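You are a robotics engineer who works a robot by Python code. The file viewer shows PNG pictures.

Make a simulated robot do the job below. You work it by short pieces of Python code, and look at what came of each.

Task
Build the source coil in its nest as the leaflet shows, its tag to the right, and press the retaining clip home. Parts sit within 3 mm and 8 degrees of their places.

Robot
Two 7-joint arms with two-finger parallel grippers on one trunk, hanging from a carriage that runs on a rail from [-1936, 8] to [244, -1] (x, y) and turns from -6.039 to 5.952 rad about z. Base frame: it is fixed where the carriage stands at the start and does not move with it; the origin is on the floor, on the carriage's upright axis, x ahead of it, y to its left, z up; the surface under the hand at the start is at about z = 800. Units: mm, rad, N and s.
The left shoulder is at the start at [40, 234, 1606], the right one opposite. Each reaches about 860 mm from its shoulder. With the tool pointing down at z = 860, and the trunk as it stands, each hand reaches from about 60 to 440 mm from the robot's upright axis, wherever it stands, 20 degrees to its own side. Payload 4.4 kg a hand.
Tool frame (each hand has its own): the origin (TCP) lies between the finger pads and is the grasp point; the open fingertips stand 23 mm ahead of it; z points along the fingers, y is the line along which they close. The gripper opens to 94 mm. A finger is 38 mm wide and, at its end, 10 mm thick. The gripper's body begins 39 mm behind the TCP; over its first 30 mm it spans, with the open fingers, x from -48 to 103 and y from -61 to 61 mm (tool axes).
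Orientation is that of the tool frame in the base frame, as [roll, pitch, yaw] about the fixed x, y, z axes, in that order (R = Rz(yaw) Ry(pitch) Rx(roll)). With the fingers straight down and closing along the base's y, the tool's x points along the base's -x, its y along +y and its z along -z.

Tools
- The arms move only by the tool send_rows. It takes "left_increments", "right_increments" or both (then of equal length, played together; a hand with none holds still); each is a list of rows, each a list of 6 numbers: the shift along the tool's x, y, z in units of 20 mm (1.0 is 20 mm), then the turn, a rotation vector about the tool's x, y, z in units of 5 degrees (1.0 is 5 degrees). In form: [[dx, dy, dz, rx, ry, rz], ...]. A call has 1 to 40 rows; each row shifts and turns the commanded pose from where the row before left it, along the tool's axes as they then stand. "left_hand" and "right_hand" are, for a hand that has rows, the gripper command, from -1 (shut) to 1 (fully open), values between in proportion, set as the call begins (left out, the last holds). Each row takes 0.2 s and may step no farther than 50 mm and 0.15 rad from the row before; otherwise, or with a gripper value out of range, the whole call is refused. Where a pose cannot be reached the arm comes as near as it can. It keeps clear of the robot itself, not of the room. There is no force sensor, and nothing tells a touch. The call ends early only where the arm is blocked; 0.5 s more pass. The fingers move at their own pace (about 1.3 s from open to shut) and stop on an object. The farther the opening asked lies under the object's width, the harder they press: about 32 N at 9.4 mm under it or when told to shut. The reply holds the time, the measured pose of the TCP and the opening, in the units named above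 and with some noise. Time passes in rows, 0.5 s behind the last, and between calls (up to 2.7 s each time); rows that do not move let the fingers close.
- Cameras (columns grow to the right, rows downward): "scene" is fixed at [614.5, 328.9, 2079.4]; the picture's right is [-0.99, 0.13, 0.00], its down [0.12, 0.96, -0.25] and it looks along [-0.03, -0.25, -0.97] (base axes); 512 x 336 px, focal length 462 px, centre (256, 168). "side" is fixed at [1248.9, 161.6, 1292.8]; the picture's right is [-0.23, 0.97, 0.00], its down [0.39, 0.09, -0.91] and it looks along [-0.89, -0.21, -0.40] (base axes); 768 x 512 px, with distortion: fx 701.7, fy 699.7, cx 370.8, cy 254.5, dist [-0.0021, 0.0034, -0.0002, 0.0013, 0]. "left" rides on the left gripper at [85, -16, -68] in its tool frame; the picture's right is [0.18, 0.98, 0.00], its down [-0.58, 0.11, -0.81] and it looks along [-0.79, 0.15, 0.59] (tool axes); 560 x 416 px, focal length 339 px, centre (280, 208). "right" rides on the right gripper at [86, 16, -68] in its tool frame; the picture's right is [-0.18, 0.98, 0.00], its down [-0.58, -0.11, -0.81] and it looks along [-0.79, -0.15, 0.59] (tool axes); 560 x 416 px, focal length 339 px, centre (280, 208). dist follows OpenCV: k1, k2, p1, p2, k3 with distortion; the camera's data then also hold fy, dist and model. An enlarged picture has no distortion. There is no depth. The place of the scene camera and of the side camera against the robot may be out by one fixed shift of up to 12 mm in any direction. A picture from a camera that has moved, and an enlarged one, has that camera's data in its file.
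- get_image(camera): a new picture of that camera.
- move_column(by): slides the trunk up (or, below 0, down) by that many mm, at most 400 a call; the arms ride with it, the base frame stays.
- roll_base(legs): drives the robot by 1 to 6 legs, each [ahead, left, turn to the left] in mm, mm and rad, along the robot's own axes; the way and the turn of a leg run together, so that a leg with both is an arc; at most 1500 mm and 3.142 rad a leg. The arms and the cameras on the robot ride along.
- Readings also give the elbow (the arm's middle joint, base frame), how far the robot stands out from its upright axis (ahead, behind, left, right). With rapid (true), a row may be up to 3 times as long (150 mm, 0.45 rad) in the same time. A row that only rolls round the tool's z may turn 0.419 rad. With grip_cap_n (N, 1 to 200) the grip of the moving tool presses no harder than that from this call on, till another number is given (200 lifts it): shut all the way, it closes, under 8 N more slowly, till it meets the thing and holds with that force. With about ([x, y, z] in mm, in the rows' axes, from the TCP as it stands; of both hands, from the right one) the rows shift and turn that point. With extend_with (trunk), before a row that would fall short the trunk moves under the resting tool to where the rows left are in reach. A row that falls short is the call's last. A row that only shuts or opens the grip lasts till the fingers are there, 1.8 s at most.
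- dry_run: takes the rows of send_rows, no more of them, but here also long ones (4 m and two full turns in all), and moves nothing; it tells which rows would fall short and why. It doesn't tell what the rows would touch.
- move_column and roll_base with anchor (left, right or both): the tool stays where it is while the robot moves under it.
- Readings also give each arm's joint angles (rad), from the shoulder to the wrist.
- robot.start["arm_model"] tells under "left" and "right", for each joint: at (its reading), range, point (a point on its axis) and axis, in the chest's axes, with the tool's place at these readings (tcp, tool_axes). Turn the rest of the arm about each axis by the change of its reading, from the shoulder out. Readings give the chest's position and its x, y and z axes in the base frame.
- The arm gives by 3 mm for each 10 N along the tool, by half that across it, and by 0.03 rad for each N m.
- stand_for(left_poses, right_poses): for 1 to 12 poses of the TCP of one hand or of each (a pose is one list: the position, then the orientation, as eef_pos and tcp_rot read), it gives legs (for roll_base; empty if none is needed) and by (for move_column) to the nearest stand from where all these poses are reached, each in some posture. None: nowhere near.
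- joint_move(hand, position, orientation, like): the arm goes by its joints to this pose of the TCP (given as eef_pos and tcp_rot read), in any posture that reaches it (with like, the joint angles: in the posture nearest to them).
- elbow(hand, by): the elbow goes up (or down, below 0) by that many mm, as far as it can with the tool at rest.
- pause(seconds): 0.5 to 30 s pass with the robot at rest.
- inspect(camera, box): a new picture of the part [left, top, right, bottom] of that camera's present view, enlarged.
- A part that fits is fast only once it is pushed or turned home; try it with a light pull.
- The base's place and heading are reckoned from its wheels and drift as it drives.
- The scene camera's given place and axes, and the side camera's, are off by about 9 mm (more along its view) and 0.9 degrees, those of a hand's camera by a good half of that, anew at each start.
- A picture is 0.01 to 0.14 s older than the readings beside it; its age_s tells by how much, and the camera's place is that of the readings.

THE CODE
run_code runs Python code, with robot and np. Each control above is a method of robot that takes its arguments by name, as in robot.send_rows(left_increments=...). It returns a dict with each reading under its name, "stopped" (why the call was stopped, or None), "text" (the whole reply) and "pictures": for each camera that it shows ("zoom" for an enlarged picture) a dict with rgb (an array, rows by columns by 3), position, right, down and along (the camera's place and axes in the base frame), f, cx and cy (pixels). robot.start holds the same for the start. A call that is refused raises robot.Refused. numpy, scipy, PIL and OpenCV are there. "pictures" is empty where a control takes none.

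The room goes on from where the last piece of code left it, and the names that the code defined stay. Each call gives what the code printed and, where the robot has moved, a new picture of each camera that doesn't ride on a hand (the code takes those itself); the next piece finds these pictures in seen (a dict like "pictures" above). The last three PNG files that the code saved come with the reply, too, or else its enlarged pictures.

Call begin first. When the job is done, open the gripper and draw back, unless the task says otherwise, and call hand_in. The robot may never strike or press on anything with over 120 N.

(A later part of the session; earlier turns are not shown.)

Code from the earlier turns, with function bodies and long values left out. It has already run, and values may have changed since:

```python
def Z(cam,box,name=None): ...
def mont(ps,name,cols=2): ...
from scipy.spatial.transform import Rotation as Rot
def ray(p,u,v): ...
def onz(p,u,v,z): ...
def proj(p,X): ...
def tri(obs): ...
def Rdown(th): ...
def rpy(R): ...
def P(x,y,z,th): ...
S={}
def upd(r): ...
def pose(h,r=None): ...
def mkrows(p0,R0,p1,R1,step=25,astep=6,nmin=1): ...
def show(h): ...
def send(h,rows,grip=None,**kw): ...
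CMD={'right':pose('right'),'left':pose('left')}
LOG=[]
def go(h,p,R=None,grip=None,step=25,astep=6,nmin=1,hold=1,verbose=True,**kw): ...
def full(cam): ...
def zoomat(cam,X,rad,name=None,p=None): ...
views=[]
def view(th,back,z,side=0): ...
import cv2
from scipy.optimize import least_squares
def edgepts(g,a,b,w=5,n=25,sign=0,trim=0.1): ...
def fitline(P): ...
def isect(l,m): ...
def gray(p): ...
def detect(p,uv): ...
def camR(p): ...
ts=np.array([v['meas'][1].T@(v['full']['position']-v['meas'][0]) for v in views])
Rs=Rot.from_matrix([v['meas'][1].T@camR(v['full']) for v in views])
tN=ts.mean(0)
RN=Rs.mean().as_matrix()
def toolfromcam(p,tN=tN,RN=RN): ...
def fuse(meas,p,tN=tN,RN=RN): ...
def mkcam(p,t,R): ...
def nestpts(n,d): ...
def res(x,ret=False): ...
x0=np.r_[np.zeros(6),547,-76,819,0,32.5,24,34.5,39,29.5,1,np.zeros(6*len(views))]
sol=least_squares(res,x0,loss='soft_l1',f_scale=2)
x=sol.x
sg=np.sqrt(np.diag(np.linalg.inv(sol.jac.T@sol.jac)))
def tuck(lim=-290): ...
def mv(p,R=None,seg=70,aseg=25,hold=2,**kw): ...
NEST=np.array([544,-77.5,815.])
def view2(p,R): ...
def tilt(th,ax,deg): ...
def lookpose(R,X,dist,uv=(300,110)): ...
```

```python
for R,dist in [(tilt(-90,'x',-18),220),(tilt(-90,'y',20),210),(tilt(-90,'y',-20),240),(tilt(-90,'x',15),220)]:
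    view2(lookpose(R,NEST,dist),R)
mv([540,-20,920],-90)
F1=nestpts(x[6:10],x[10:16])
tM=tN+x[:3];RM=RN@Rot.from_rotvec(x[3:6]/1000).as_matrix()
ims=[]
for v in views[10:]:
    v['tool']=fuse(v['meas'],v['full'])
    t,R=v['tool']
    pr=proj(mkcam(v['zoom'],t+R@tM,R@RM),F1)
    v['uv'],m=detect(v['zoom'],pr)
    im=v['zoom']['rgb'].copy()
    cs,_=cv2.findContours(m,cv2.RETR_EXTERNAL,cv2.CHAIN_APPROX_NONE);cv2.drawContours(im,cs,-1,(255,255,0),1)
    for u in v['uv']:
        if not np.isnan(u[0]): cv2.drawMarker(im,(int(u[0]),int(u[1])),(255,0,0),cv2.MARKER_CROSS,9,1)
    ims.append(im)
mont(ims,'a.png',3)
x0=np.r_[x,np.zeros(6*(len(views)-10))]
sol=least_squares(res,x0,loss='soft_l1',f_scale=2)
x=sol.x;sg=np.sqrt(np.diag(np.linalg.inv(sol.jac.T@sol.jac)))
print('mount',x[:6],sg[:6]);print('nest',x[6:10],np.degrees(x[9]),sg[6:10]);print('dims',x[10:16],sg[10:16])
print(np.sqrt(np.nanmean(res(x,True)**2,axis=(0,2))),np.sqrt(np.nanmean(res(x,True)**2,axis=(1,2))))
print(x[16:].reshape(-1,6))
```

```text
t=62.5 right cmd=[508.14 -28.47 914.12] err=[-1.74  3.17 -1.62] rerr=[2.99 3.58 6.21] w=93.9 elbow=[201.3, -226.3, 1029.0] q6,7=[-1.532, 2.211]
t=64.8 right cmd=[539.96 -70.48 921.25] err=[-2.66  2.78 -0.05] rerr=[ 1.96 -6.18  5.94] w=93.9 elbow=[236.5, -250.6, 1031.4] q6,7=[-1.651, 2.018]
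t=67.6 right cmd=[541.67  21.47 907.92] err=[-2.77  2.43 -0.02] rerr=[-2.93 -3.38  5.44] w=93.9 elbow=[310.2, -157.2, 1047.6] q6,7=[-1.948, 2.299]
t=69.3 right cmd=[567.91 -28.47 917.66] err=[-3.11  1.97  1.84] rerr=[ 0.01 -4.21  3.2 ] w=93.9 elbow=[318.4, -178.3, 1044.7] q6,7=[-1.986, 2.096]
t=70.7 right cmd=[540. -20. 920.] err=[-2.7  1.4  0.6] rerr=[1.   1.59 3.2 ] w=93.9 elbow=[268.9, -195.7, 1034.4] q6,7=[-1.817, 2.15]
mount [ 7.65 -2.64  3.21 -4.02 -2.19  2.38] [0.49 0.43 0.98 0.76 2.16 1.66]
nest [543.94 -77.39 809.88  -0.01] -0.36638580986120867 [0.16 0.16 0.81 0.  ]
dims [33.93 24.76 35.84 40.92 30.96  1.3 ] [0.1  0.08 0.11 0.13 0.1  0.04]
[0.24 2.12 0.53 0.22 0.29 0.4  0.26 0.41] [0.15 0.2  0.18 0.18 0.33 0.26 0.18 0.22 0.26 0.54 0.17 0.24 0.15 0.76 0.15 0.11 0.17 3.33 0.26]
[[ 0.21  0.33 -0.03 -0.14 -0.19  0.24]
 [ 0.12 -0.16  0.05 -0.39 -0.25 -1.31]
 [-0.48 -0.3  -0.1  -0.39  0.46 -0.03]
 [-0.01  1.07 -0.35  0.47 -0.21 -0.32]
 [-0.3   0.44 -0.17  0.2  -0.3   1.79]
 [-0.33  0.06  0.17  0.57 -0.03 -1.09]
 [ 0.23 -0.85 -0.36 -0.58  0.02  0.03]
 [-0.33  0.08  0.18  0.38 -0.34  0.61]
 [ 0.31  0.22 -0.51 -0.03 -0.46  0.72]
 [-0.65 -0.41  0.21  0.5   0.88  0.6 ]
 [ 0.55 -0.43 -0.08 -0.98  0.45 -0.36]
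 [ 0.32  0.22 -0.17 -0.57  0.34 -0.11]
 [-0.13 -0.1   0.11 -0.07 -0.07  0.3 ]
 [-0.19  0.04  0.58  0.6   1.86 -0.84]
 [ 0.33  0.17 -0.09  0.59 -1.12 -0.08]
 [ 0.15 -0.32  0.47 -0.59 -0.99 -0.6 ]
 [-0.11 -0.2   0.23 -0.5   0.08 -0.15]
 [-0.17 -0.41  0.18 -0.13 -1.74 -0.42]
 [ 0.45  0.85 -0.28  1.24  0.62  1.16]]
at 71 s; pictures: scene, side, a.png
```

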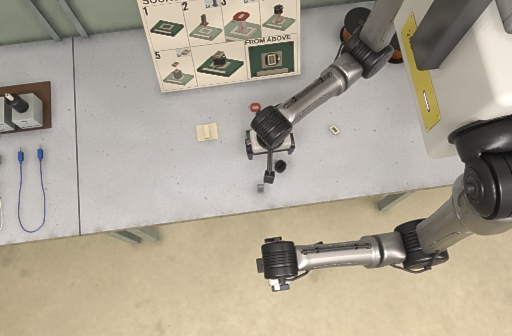

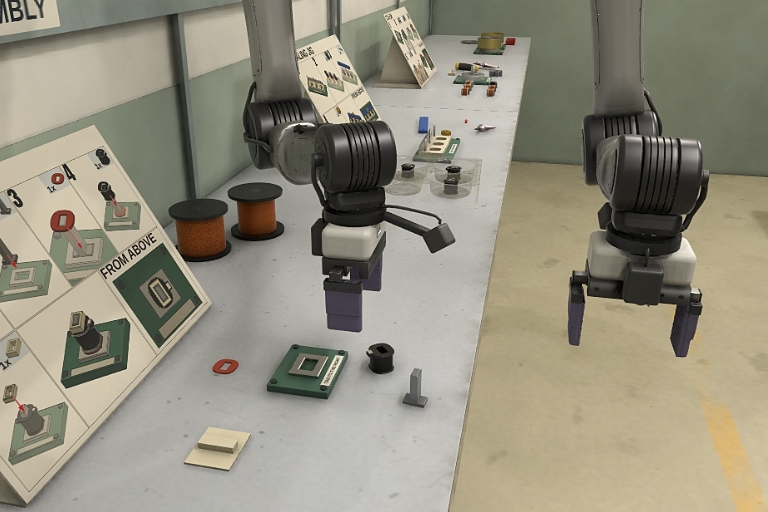

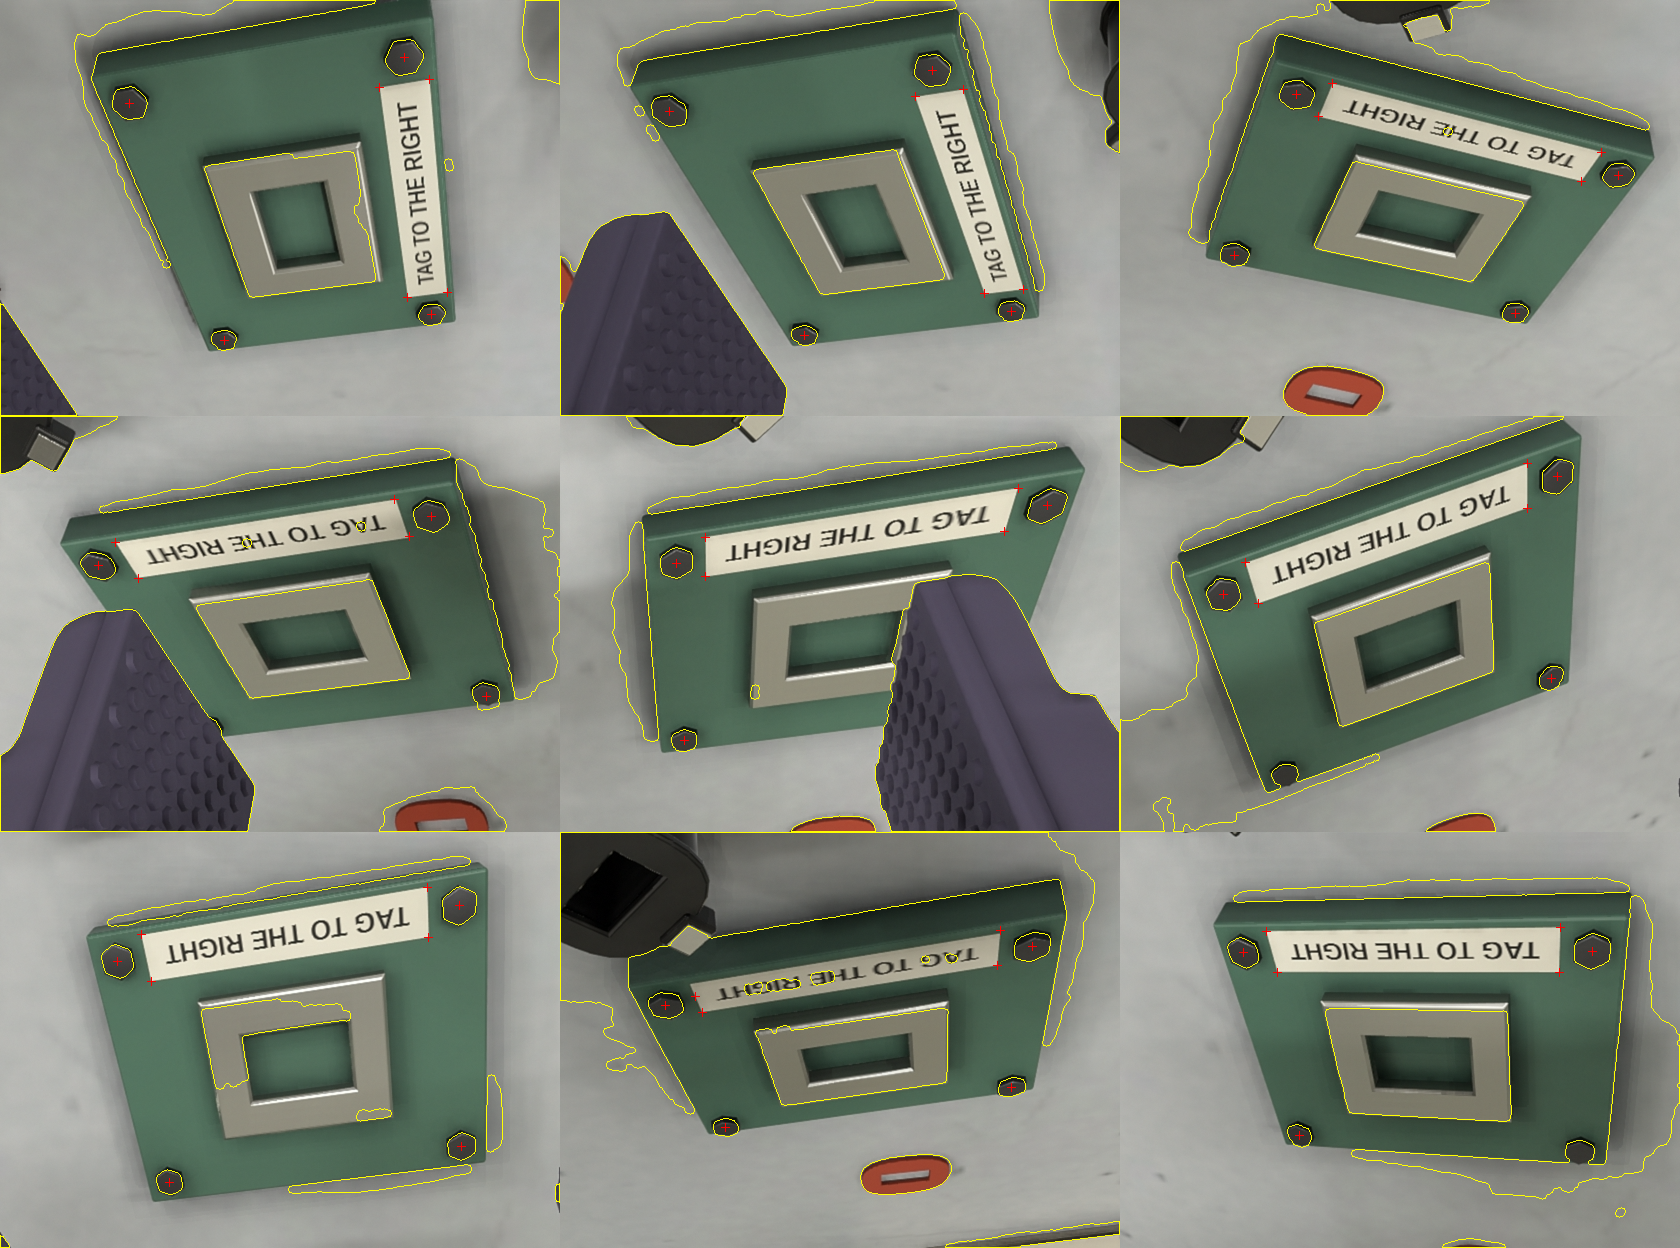

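```python
views[17]['uv'][1]=np.nan;views[17]['uv'][2]=np.nan;views[13]['uv'][7]=np.nan
sol=least_squares(res,x,loss='soft_l1',f_scale=2)
x=sol.x;sg=np.sqrt(np.diag(np.linalg.inv(sol.jac.T@sol.jac)))
print('mount',x[:6],sg[:6]);print('nest',x[6:10],np.degrees(x[9]),sg[6:10]);print('dims',x[10:16],sg[10:16])
tM=tN+x[:3];RM=RN@Rot.from_rotvec(x[3:6]/1000).as_matrix()
N0=x[6:9].copy();NY=float(np.degrees(x[9]));RNest=Rot.from_euler('z',NY,degrees=True).as_matrix()
FN=nestpts(x[6:10],x[10:16]);XCAL=x.copy()
for i,v in enumerate(views):
    e=x[16+6*i:22+6*i]
    t=v['tool'][0]+e[:3];R=Rot.from_rotvec(e[3:]/1000).as_matrix()@v['tool'][1]
    v['cam']=(t+R@tM,R@RM)
def ortho(p,C,half,ppm=10,yaw=0,grid=5,ax=None):
    # picture of the plane through C; right=+u, up=+v
    hu,hv=(half,half) if np.isscalar(half) else half
    if ax is None:
        Rz=Rot.from_euler('z',yaw,degrees=True).as_matrix();U,V=Rz[:,0],Rz[:,1]
    else: U,V=map(np.array,ax)
    us=(np.arange(int(2*hu*ppm))+.5)/ppm-hu;vs=hv-(np.arange(int(2*hv*ppm))+.5)/ppm
    X=np.array(C)+us[None,:,None]*U+vs[:,None,None]*V
    uv=proj(p,X).astype(np.float32)-.5
    im=cv2.remap(p['rgb'],uv[...,0],uv[...,1],cv2.INTER_CUBIC)
    if grid:
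        ov=im.copy()
        for k in np.arange(-(hu//grid),hu//grid+1):
            c=int(round((k*grid+hu)*ppm-.5));cv2.line(ov,(c,0),(c,im.shape[0]),(255,0,0) if k==0 else (0,200,255),1)
        for k in np.arange(-(hv//grid),hv//grid+1):
            c=int(round((hv-k*grid)*ppm-.5));cv2.line(ov,(0,c),(im.shape[1],c),(255,0,0) if k==0 else (0,200,255),1)
        im=cv2.addWeighted(im,.6,ov,.4,0)
    return im
mont([ortho(mkcam(views[i]['zoom'],*views[i]['cam']),N0+[0,0,5],(28,22),10,NY) for i in(0,3,9,16,6,18)],'a.png',3)
```

```text
mount [ 7.73 -2.82  3.35 -4.34 -1.06  1.25] [0.49 0.43 1.   0.76 2.15 1.65]
nest [543.93 -77.37 809.79  -0.  ] -0.27248688184907344 [0.16 0.16 0.83 0.  ]
dims [33.93 24.76 35.84 40.92 30.95  1.3 ] [0.1  0.08 0.11 0.13 0.1  0.04]
at 71 s; pictures: a.png
```

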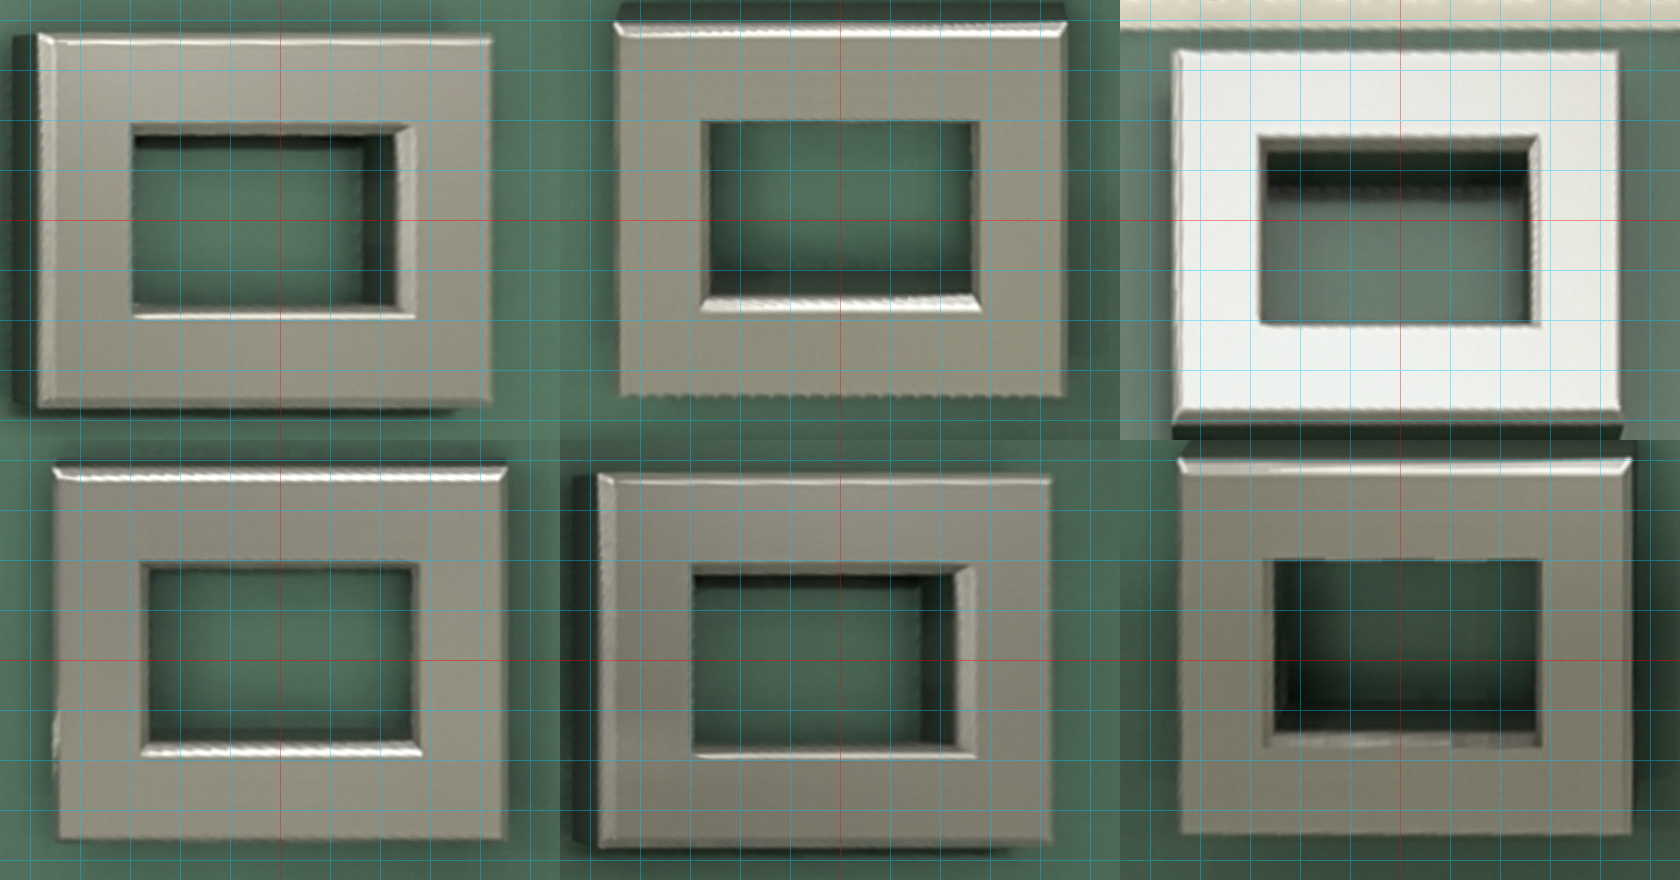

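```python
def resync(k,h='right'):
    L=[l for l in LOG if l[0]==h][-k:]
    Ro=Rot.from_matrix([l[4]@l[2].T for l in L]).mean().as_matrix()
    to=np.mean([l[3]-Ro@l[1] for l in L],0)
    p,R=CMD[h];CMD[h]=(Ro@p+to,Ro@R);print('resync',CMD[h][0]-p,Rot.from_matrix(Ro).as_rotvec()*1000)
    LOG.clear()
resync(12)
def shot(X,rad,tool=None):
    f=full('right');t,R=tool or fuse(pose('right'),f)
    fc=mkcam(f,t+R@tM,R@RM)
    z=zoomat('right',X,rad,p=fc)
    z=mkcam(z,t+R@tM,R@RM);z['tool']=(t,R);z['full']=fc
    return z
CORE=np.array([572,66,820.])
cs_=[]
mv([530,60,905],-90)
mv([572,105,895],-90,hold=3); cs_.append(shot(CORE,32))
mv([545,93,895],-45,hold=3); cs_.append(shot(CORE,32))
mv([535,66,895],0,hold=3); cs_.append(shot(CORE,32))
mont(cs_,'a.png',3)
```

```text
resync [-2.27  2.15  0.32] [-0.19 -2.61  3.74]
t=72.6 right cmd=[530.  60. 905.] err=[0.5 0.3 0.9] rerr=[ 2.    1.59 -3.79] w=93.9 elbow=[280.5, -153.1, 1043.4] q6,7=[-1.745, 2.272]
t=74.4 right cmd=[572. 105. 895.] err=[ 0.8 -0.1  0.9] rerr=[ 2.    1.59 -4.79] w=93.9 elbow=[368.8, -151.7, 1065.6] q6,7=[-1.642, 2.487]
t=77.0 right cmd=[545.  93. 895.] err=[ 0.9 -0.5 -0.3] rerr=[2.54 1.7  0.8 ] w=93.9 elbow=[390.8, -199.4, 1067.5] q6,7=[-1.625, 1.901]
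t=79.8 right cmd=[535.  66. 895.] err=[-1.3 -1.9  1.1] rerr=[ 1.59 -3.    0.41] w=93.9 elbow=[424.9, -246.2, 1082.7] q6,7=[-1.573, 1.281]
at 80 s; pictures: scene, side, a.png
```

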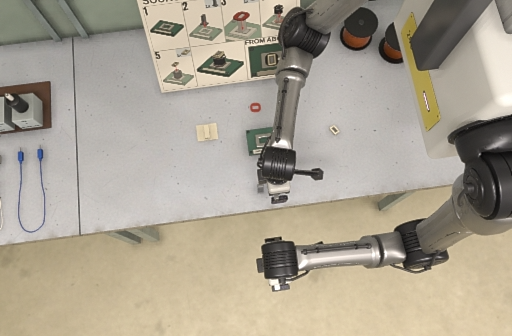

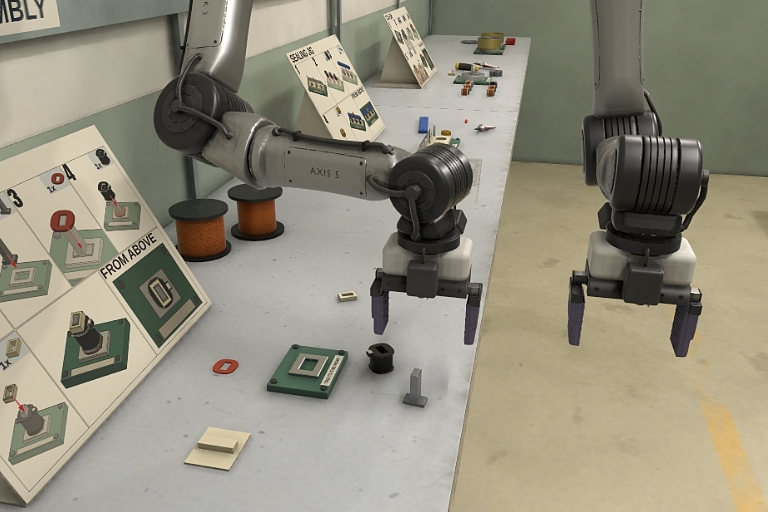

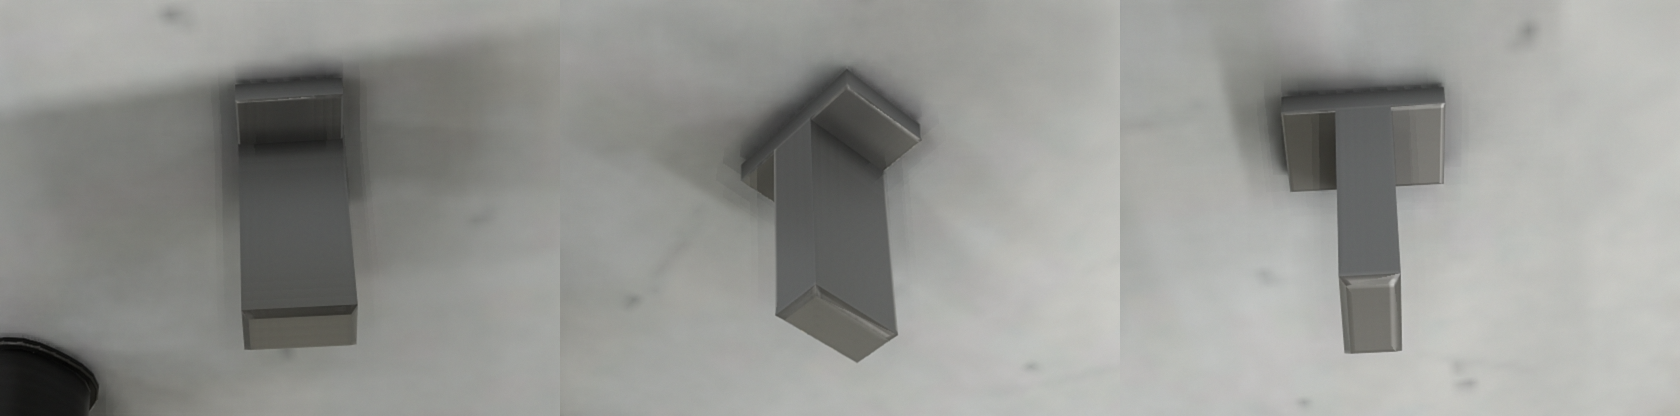

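```python
def tuck(lim=-285):
    e=S['right_elbow']
    if e[1]<lim or (e[0]>310 and e[1]<-225):
        r=upd(robot.elbow(hand='right',by=-min(40,max(5,e[2]-(S['chest position'][2]-376)))))
        print('  tuck',e,'->',S['right_elbow'],r['stopped'])
tuck()
def Rz(d): return Rot.from_euler('z',d,degrees=True).as_matrix()
# (view, sx, sy, kind, u, v); model axes: x = post's long side
obs=[(0,-1,1,'ft',236,101),(0,1,1,'ft',343,93),(0,-1,1,'fb',235,84),(0,1,1,'fb',342,76),(0,-1,1,'pc',242,311),(0,1,1,'pc',357,304),(0,-1,-1,'pc',245,349),(0,1,-1,'pc',356,344),
(2,-1,-1,'ft',162,113),(2,-1,1,'ft',325,102),(2,-1,-1,'fb',162,97),(2,-1,1,'fb',322,84),(2,1,-1,'ft',170,191),(2,1,1,'ft',324,183),(2,-1,-1,'pc',219,276),(2,-1,1,'pc',281,272),(2,1,-1,'pc',225,353),(2,1,1,'pc',282,350),
(1,-1,1,'pc',256,286),(1,-1,-1,'pc',216,315),(1,1,1,'pc',338,334),(1,1,-1,'pc',297,362),(1,-1,1,'fb',287,69),(1,1,1,'ft',360,139),(1,-1,-1,'ft',182,181)]
def rs(q):
    X,Y,Z0,yaw,A,B,hf,C,H1=q[:9];o=[]
    for i,sx,sy,k,u,v in obs:
        L={'ft':[sx*B,sy*A,hf],'fb':[sx*B,sy*A,0],'pc':[sx*B,sy*C,H1]}[k]
        o+=list(proj(cs_[i],Rz(yaw)@L+[X,Y,Z0]+q[9+3*i:12+3*i])-[u,v])
    return np.r_[o,q[9:]/.5]
s=least_squares(rs,np.r_[572,66,800,0,12.5,8,4,4,40,np.zeros(9)]);print(s.x,np.std(s.fun));COREFIT=s.x[:9]
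```

```text
tuck [424.9, -246.2, 1082.7] -> [339.0, -201.5, 1048.9] None
[573.9   60.92 799.04  -6.34  12.94   8.32   4.14   4.33  40.59  -0.26  -0.03   0.29   0.57   0.15  -0.3   -0.31  -0.12   0.01] 0.6416243467100712
at 81 s; pictures: scene, side
```

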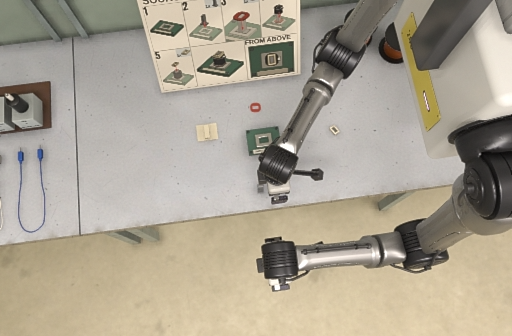

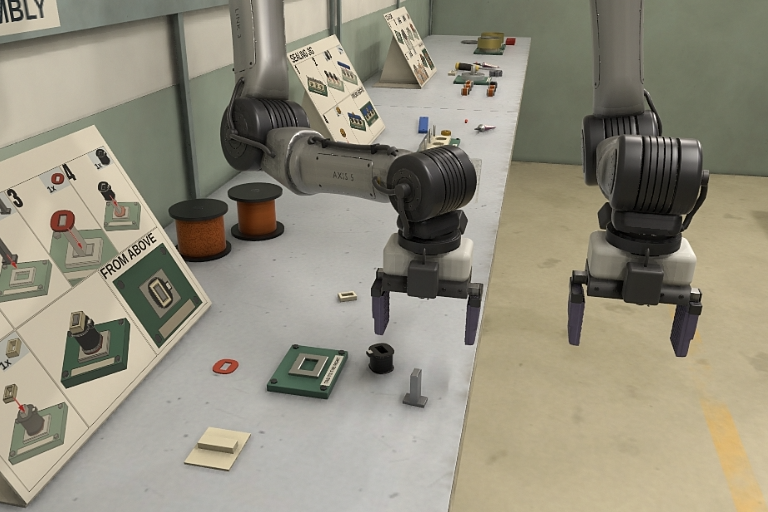

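```python
LOG.clear()
def toolcam(p): return mkcam(p,tM,RM)
def wire(p,segs,col=(255,0,0),im=None):
    im=p['rgb'].copy() if im is None else im
    for a,b in segs:
        a,b=proj(p,np.array([a,b],float))-.5
        cv2.line(im,tuple(np.int32(a*16)),tuple(np.int32(b*16)),col,1,cv2.LINE_AA,4)
    return im
def loop(P): return [(P[i],P[(i+1)%len(P)]) for i in range(len(P))]
def fingsegs(w):
    s=[]
    for sg in(-1,1):
        s+=loop([[19,sg*w/2,23],[-19,sg*w/2,23],[-19,sg*w/2,-10],[19,sg*w/2,-10]])
    return s
ims=[]
for g in(1,0,-0.6,-1):
    go('right',CMD['right'][0],grip=g,hold=9)
    p=toolcam(Z('right',[100,60,500,300] if g==1 else [200,80,400,228]))
    ims.append(wire(p,fingsegs(S['right_grip_width'])))
mont(ims,'a.png')
```

```text
t=83.2 right cmd=[535.  66. 895.] err=[-0.8 -1.7  0.8] rerr=[ 3.59  1.   -0.41] w=93.9 elbow=[339.0, -201.5, 1048.9] q6,7=[-1.695, 0.948]
t=86.2 right cmd=[535.  66. 895.] err=[-0.8 -1.7  0.8] rerr=[ 3.59  1.   -0.41] w=46.6 elbow=[339.0, -201.5, 1048.9] q6,7=[-1.695, 0.948]
t=89.0 right cmd=[535.  66. 895.] err=[-0.8 -1.7  0.8] rerr=[ 3.59  1.   -0.41] w=19.1 elbow=[339.0, -201.5, 1048.9] q6,7=[-1.695, 0.948]
t=91.6 right cmd=[535.  66. 895.] err=[-0.8 -1.7  0.8] rerr=[ 3.59  1.   -0.41] w=0.0 elbow=[339.0, -201.5, 1048.9] q6,7=[-1.695, 0.948]
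at 92 s; pictures: scene, side, a.png
```

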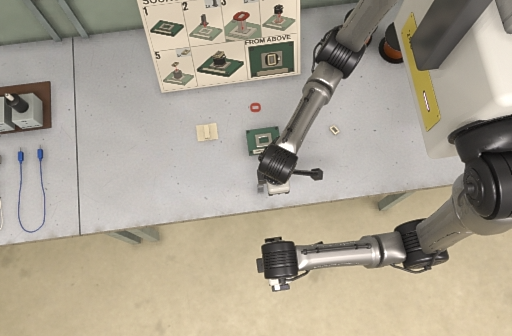

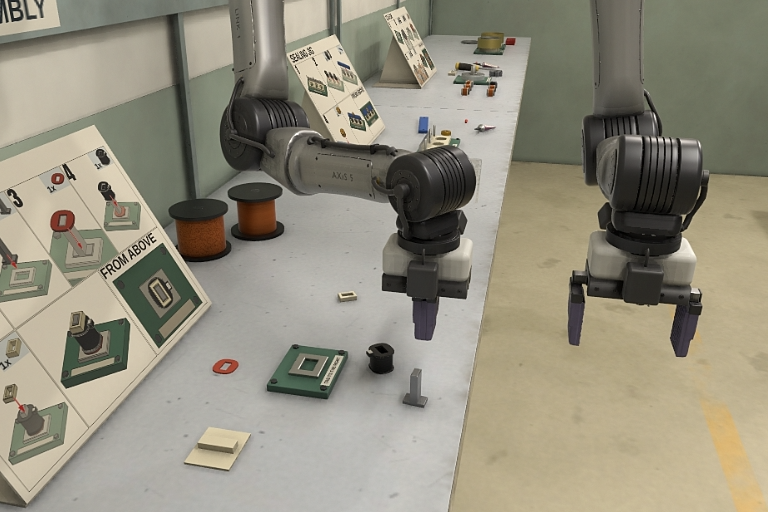

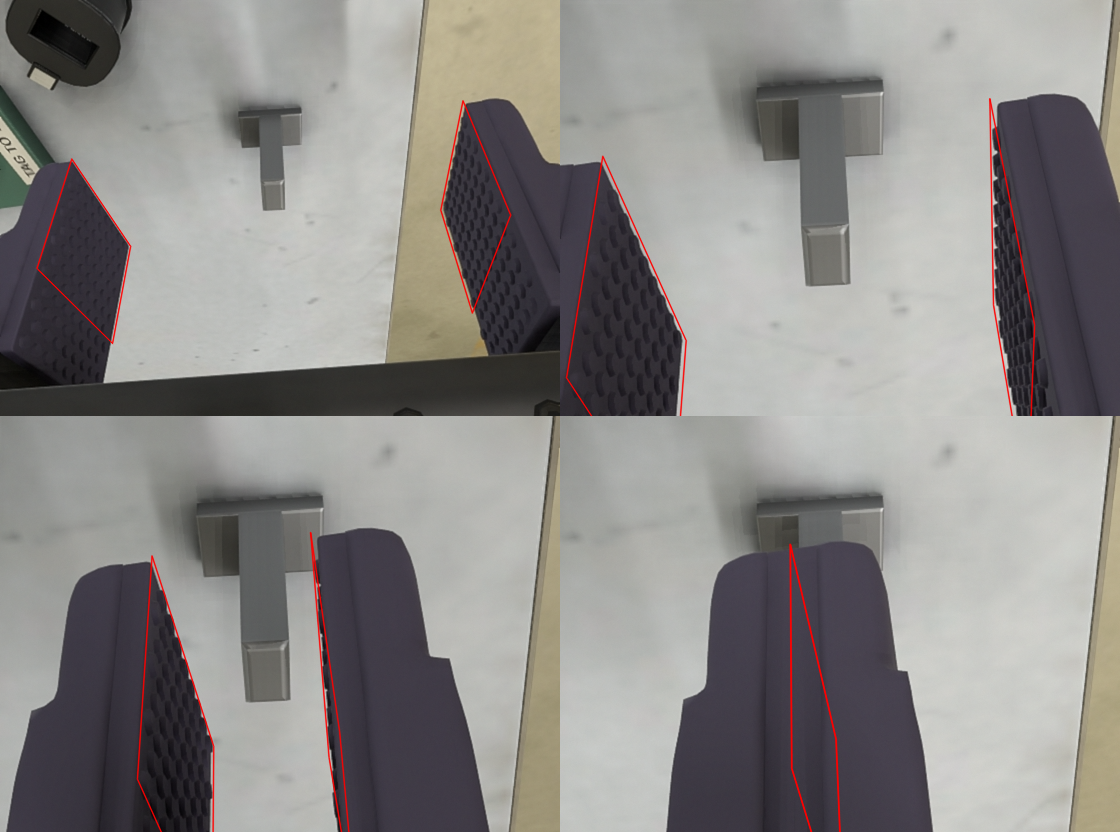

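```python
def gcmd(w): return float(np.clip(w/47-1,-1,1))
def tool(): 
    return fuse(pose('right'),full('right'))
def coresegs(c,R,A=12.94,B=8.32,hf=4.14,C=4.33,H1=40.6):
    T=lambda L:[R@np.array(l,float)+c for l in L]
    rect=lambda a,b,z:[[-a,-b,z],[a,-b,z],[a,b,z],[-a,b,z]]
    s=loop(T(rect(B,A,0)))+loop(T(rect(B,A,hf)))+loop(T(rect(B,C,H1)))
    s+=list(zip(T(rect(B,C,hf)),T(rect(B,C,H1))))
    return s
cpos=COREFIT[:3].copy();cy=COREFIT[3]
tgt=cpos+Rz(cy)@[6,0,0]
go('right',[tgt[0]-10,tgt[1],890],cy,grip=gcmd(40),hold=2)
go('right',[tgt[0],tgt[1],880],cy,hold=2)
go('right',[tgt[0],tgt[1],872],cy,hold=2)
resync(3)
go('right',[tgt[0],tgt[1],848.5],cy,hold=3,step=10)
z=shot(cpos+[0,0,20],28)
t,R=z['tool'];print(t,R.T@(cpos-t))
mont([wire(z,coresegs(cpos,Rz(cy))),zoomat('side',cpos+[0,0,30],45)],'a.png')
```

```text
t=92.7 right cmd=[569.86  60.25 890.  ] err=[-0.76 -0.35  1.5 ] rerr=[4.78 1.48 1.  ] w=40.0 elbow=[358.1, -186.3, 1056.4] q6,7=[-1.662, 0.984]
t=93.4 right cmd=[579.86  60.25 880.  ] err=[-0.16 -1.45  0.8 ] rerr=[4.78 1.48 1.  ] w=40.0 elbow=[362.5, -188.7, 1055.9] q6,7=[-1.62, 0.967]
t=94.1 right cmd=[579.86  60.25 872.  ] err=[-1.96 -2.05  1.1 ] rerr=[4.78 1.48 1.  ] w=40.0 elbow=[360.9, -186.1, 1055.4] q6,7=[-1.599, 0.965]
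resync [-0.98 -1.24  1.13] [4.78 1.48 1.  ]
t=95.3 right cmd=[579.86  60.25 848.5 ] err=[-0.06 -0.65  0.1 ] rerr=[4.78 1.48 1.  ] w=40.0 elbow=[361.8, -176.6, 1056.4] q6,7=[-1.518, 0.955]
[580.14  60.05 847.97] [ 6.17 -0.01 48.95]
at 95 s; pictures: scene, side, a.png
```

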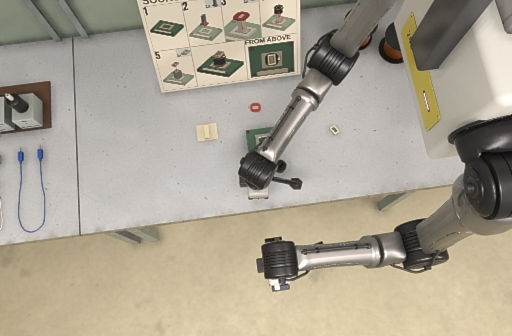

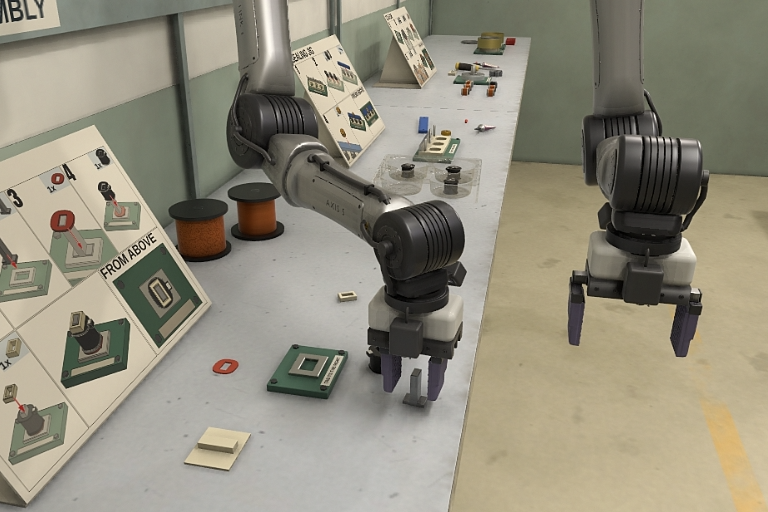

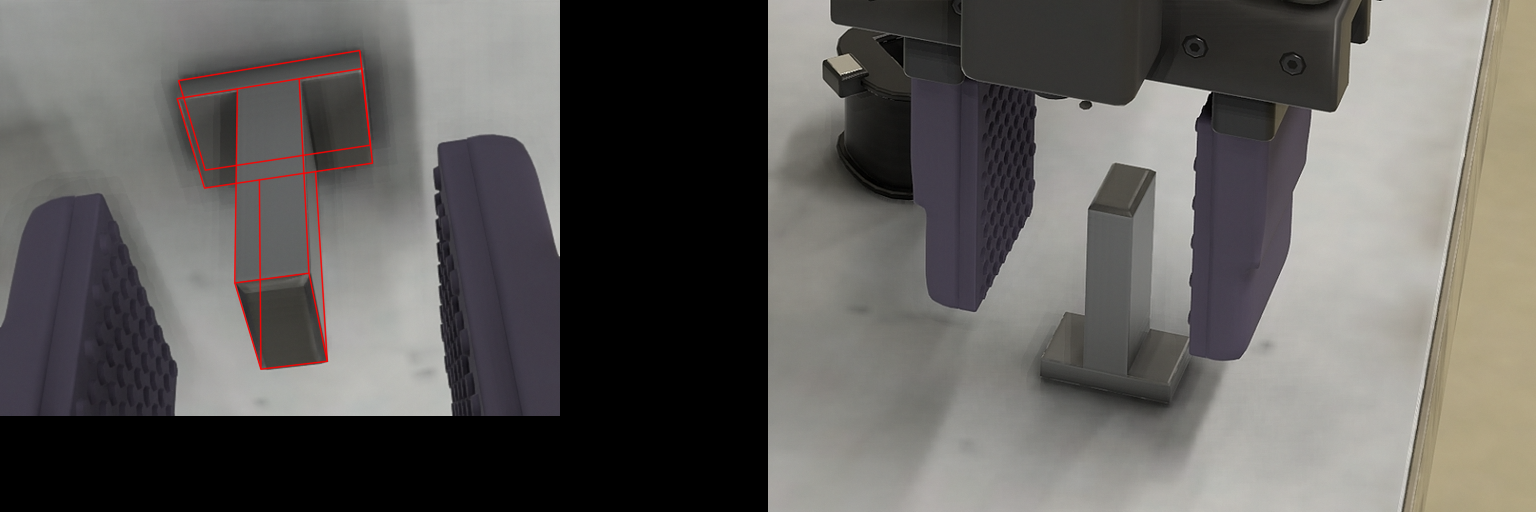

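```python
T_pick=z['tool']
coreT=T_pick[1].T@(cpos-T_pick[0]); coreR=T_pick[1].T@Rz(cy)
go('right',CMD['right'][0],grip=-1,hold=7)
def tshot(Xt,rad):
    f=toolcam(full('right'));return toolcam(zoomat('right',Xt,rad,p=f))
a=tshot(coreT+[0,0,-10],20)
s1=zoomat('side',cpos+[0,0,30],45)
go('right',CMD['right'][0]+[0,0,45],step=12,hold=2)
b=tshot(coreT+[0,0,-10],20)
mont([wire(a,coresegs(coreT,coreR)),wire(b,coresegs(coreT,coreR)),s1,zoomat('side',cpos+[0,0,70],45)],'a.png')
```

```text
t=97.9 right cmd=[579.86  60.25 848.5 ] err=[-0.06 -0.45  0.1 ] rerr=[-6.11  4.7   1.01] w=7.5 elbow=[356.7, -173.8, 1057.4] q6,7=[-1.524, 0.956]
t=99.2 right cmd=[579.86  60.25 893.5 ] err=[ 0.74  1.35 -2.6 ] rerr=[-6.    5.69  1.02] w=7.5 elbow=[363.8, -183.8, 1058.3] q6,7=[-1.66, 0.969]
at 99 s; pictures: scene, side, a.png
```

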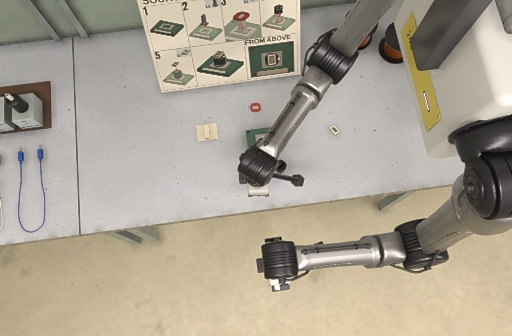

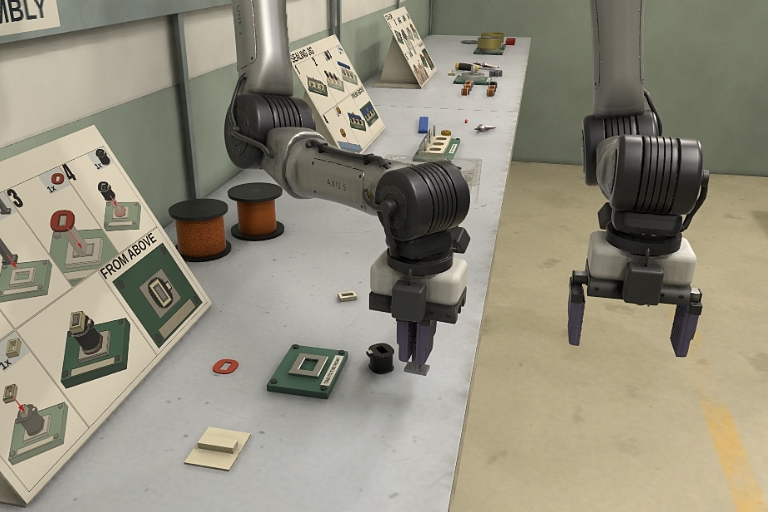

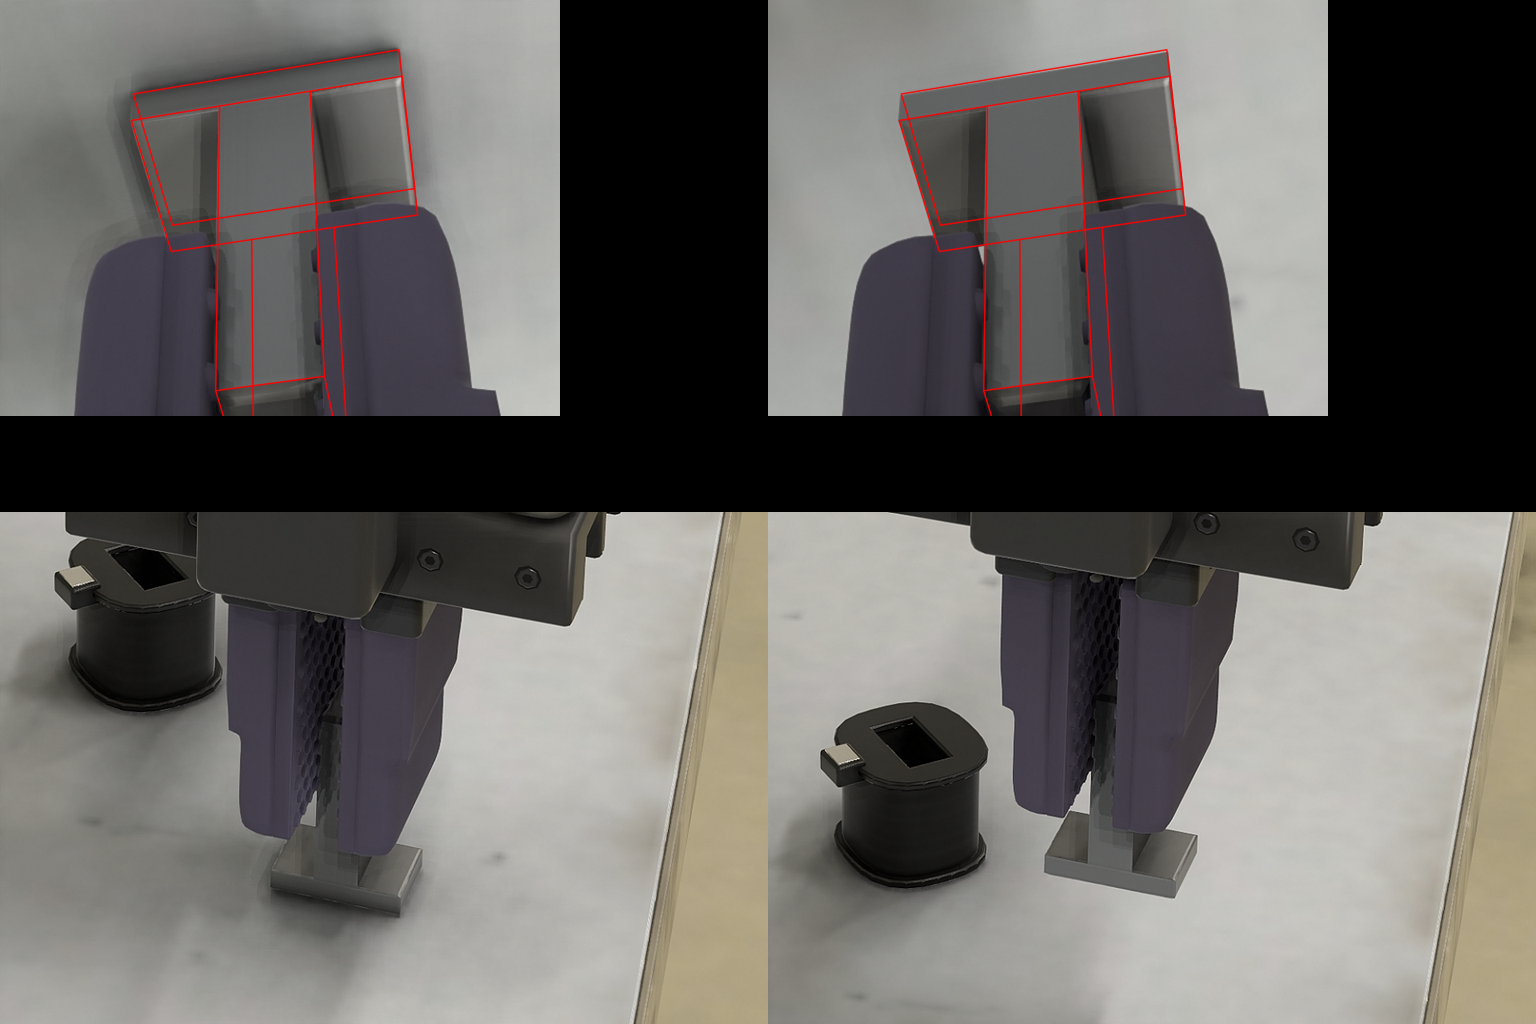

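```python
mv([560,10,905],-45)
tuck()
Rp=Rdown(NY-90)
print('core R in world',Rot.from_matrix(Rp@coreR).as_euler('xyz',degrees=True))
pt=N0-Rp@coreT
print(pt)
mv(pt+[0,0,40],Rp)
go('right',pt+[0,0,14],Rp,step=10,hold=3)
z=shot(N0,48)
def rectsegs(c,R,a,b,zz): return loop([c+R@np.array(l,float) for l in [[-a,-b,zz],[a,-b,zz],[a,b,zz],[-a,b,zz]]])
def nestsegs(): return rectsegs(N0,RNest,14.1,9.6,4.2)+loop(list(FN[:4]))
mont([wire(z,nestsegs()),z['full'],zoomat('side',N0+[0,0,15],45)],'a.png')
```

```text
t=101.9 right cmd=[560.  10. 905.] err=[-0.2  0.9 -1.8] rerr=[-2.42 -3.24 -4.19] w=7.5 elbow=[303.9, -187.7, 1041.3] q6,7=[-1.745, 1.457]
core R in world [ -0.22  -0.15 -90.32]
[543.91 -83.54 858.74]
t=104.6 right cmd=[543.91 -83.54 898.74] err=[-0.91  1.84 -1.74] rerr=[-4.99  2.62 -0.05] w=0.1 elbow=[238.4, -196.7, 1031.0] q6,7=[-1.752, 1.925]
t=105.9 right cmd=[543.91 -83.54 872.74] err=[-0.01  1.14 -1.24] rerr=[-4.99  2.62 -0.05] w=0.1 elbow=[239.9, -197.5, 1030.9] q6,7=[-1.674, 1.925]
at 106 s; pictures: scene, side, a.png
```

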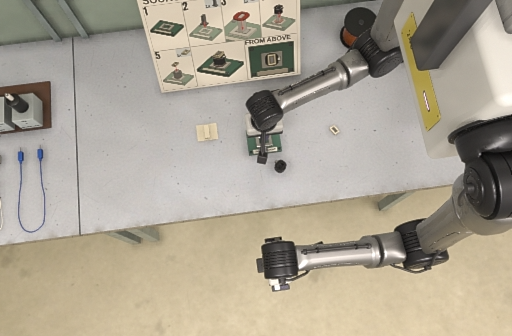

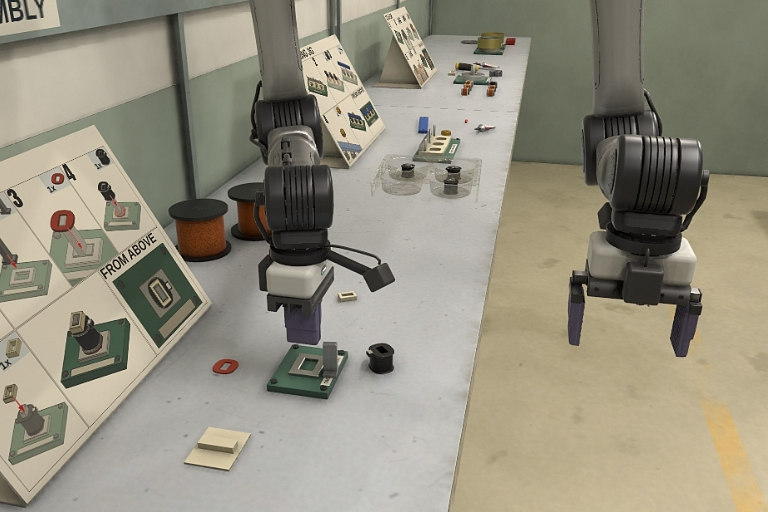

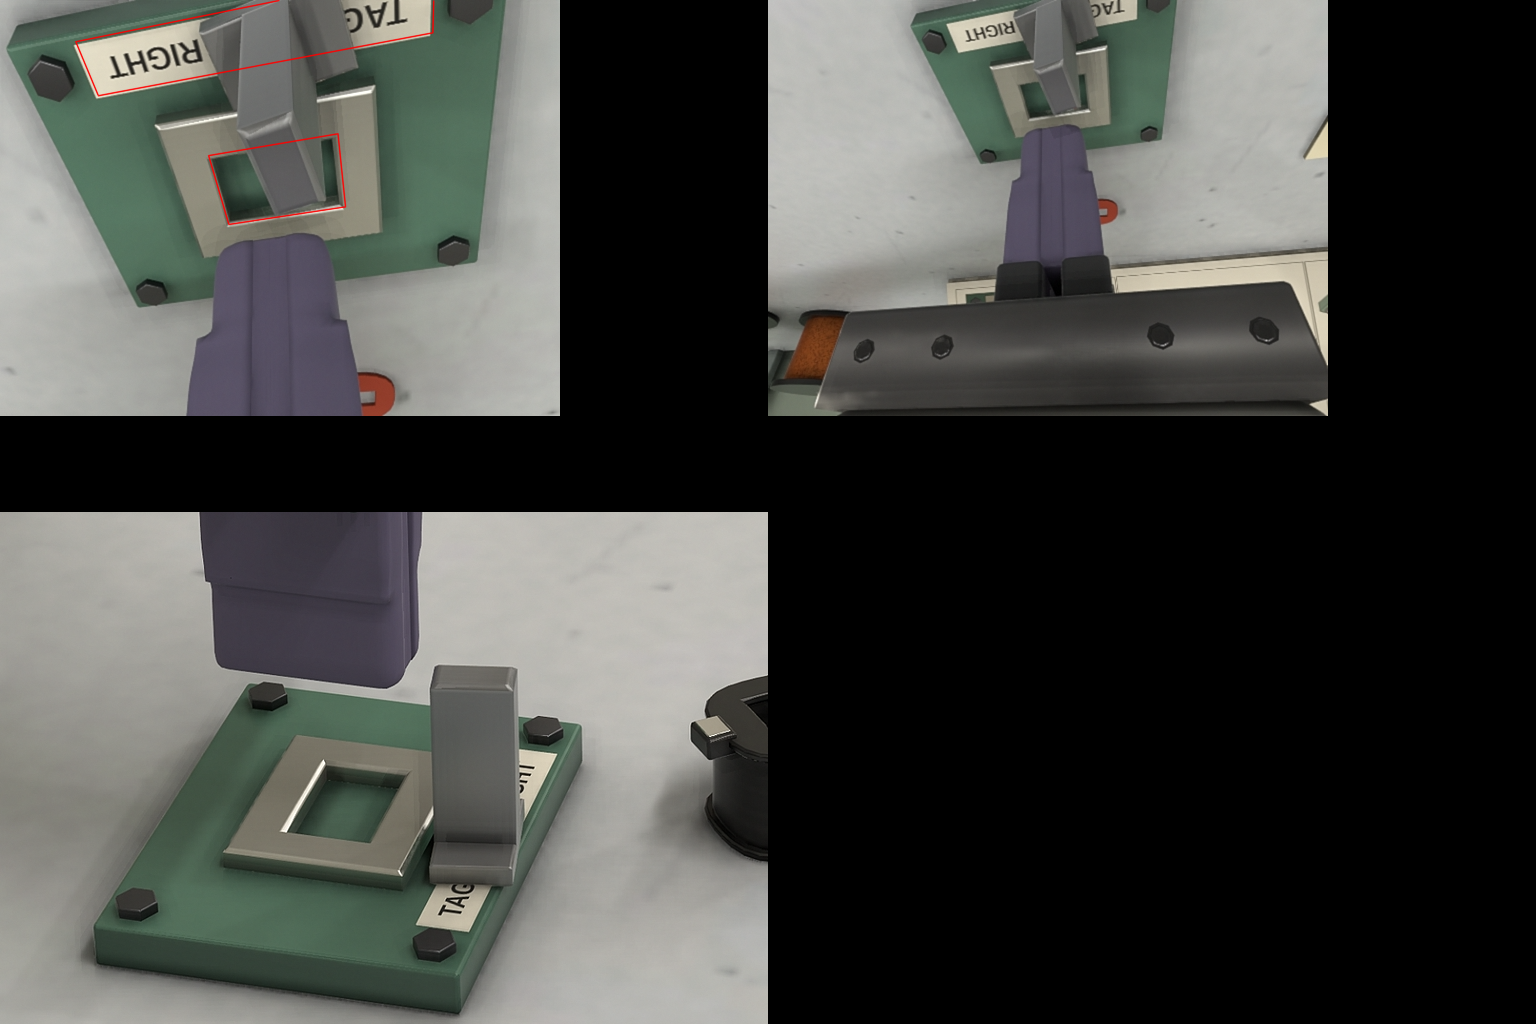

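```python
go('right',CMD['right'][0]+[0,0,30],step=10,hold=1)
C2=np.array([548,-47,830.])
cs_=[];ns_=[]
mv([548,-15,903],-90,grip=1,hold=5); cs_.append(shot(C2,32));ns_.append(shot(N0,55))
mv([518,-30,903],-30,hold=3); cs_.append(shot(C2,32));ns_.append(shot(N0,55))
mont(cs_+ns_,'a.png',2)
```

```text
t=107.0 right cmd=[543.91 -83.54 902.74] err=[-0.81  1.24 -1.04] rerr=[-4.99  2.62 -0.05] w=0.1 elbow=[238.5, -192.0, 1030.1] q6,7=[-1.766, 1.915]
t=108.7 right cmd=[548. -15. 903.] err=[-1.4  1.3 -2. ] rerr=[-4.99  2.6  -4.8 ] w=94.0 elbow=[254.4, -161.7, 1037.8] q6,7=[-1.745, 2.025]
t=112.5 right cmd=[518. -30. 903.] err=[-1.2  0.7 -1.6] rerr=[-6.84 -0.65 -4.01] w=94.0 elbow=[284.6, -255.2, 1032.7] q6,7=[-1.759, 1.302]
at 113 s; pictures: scene, side, a.png
```

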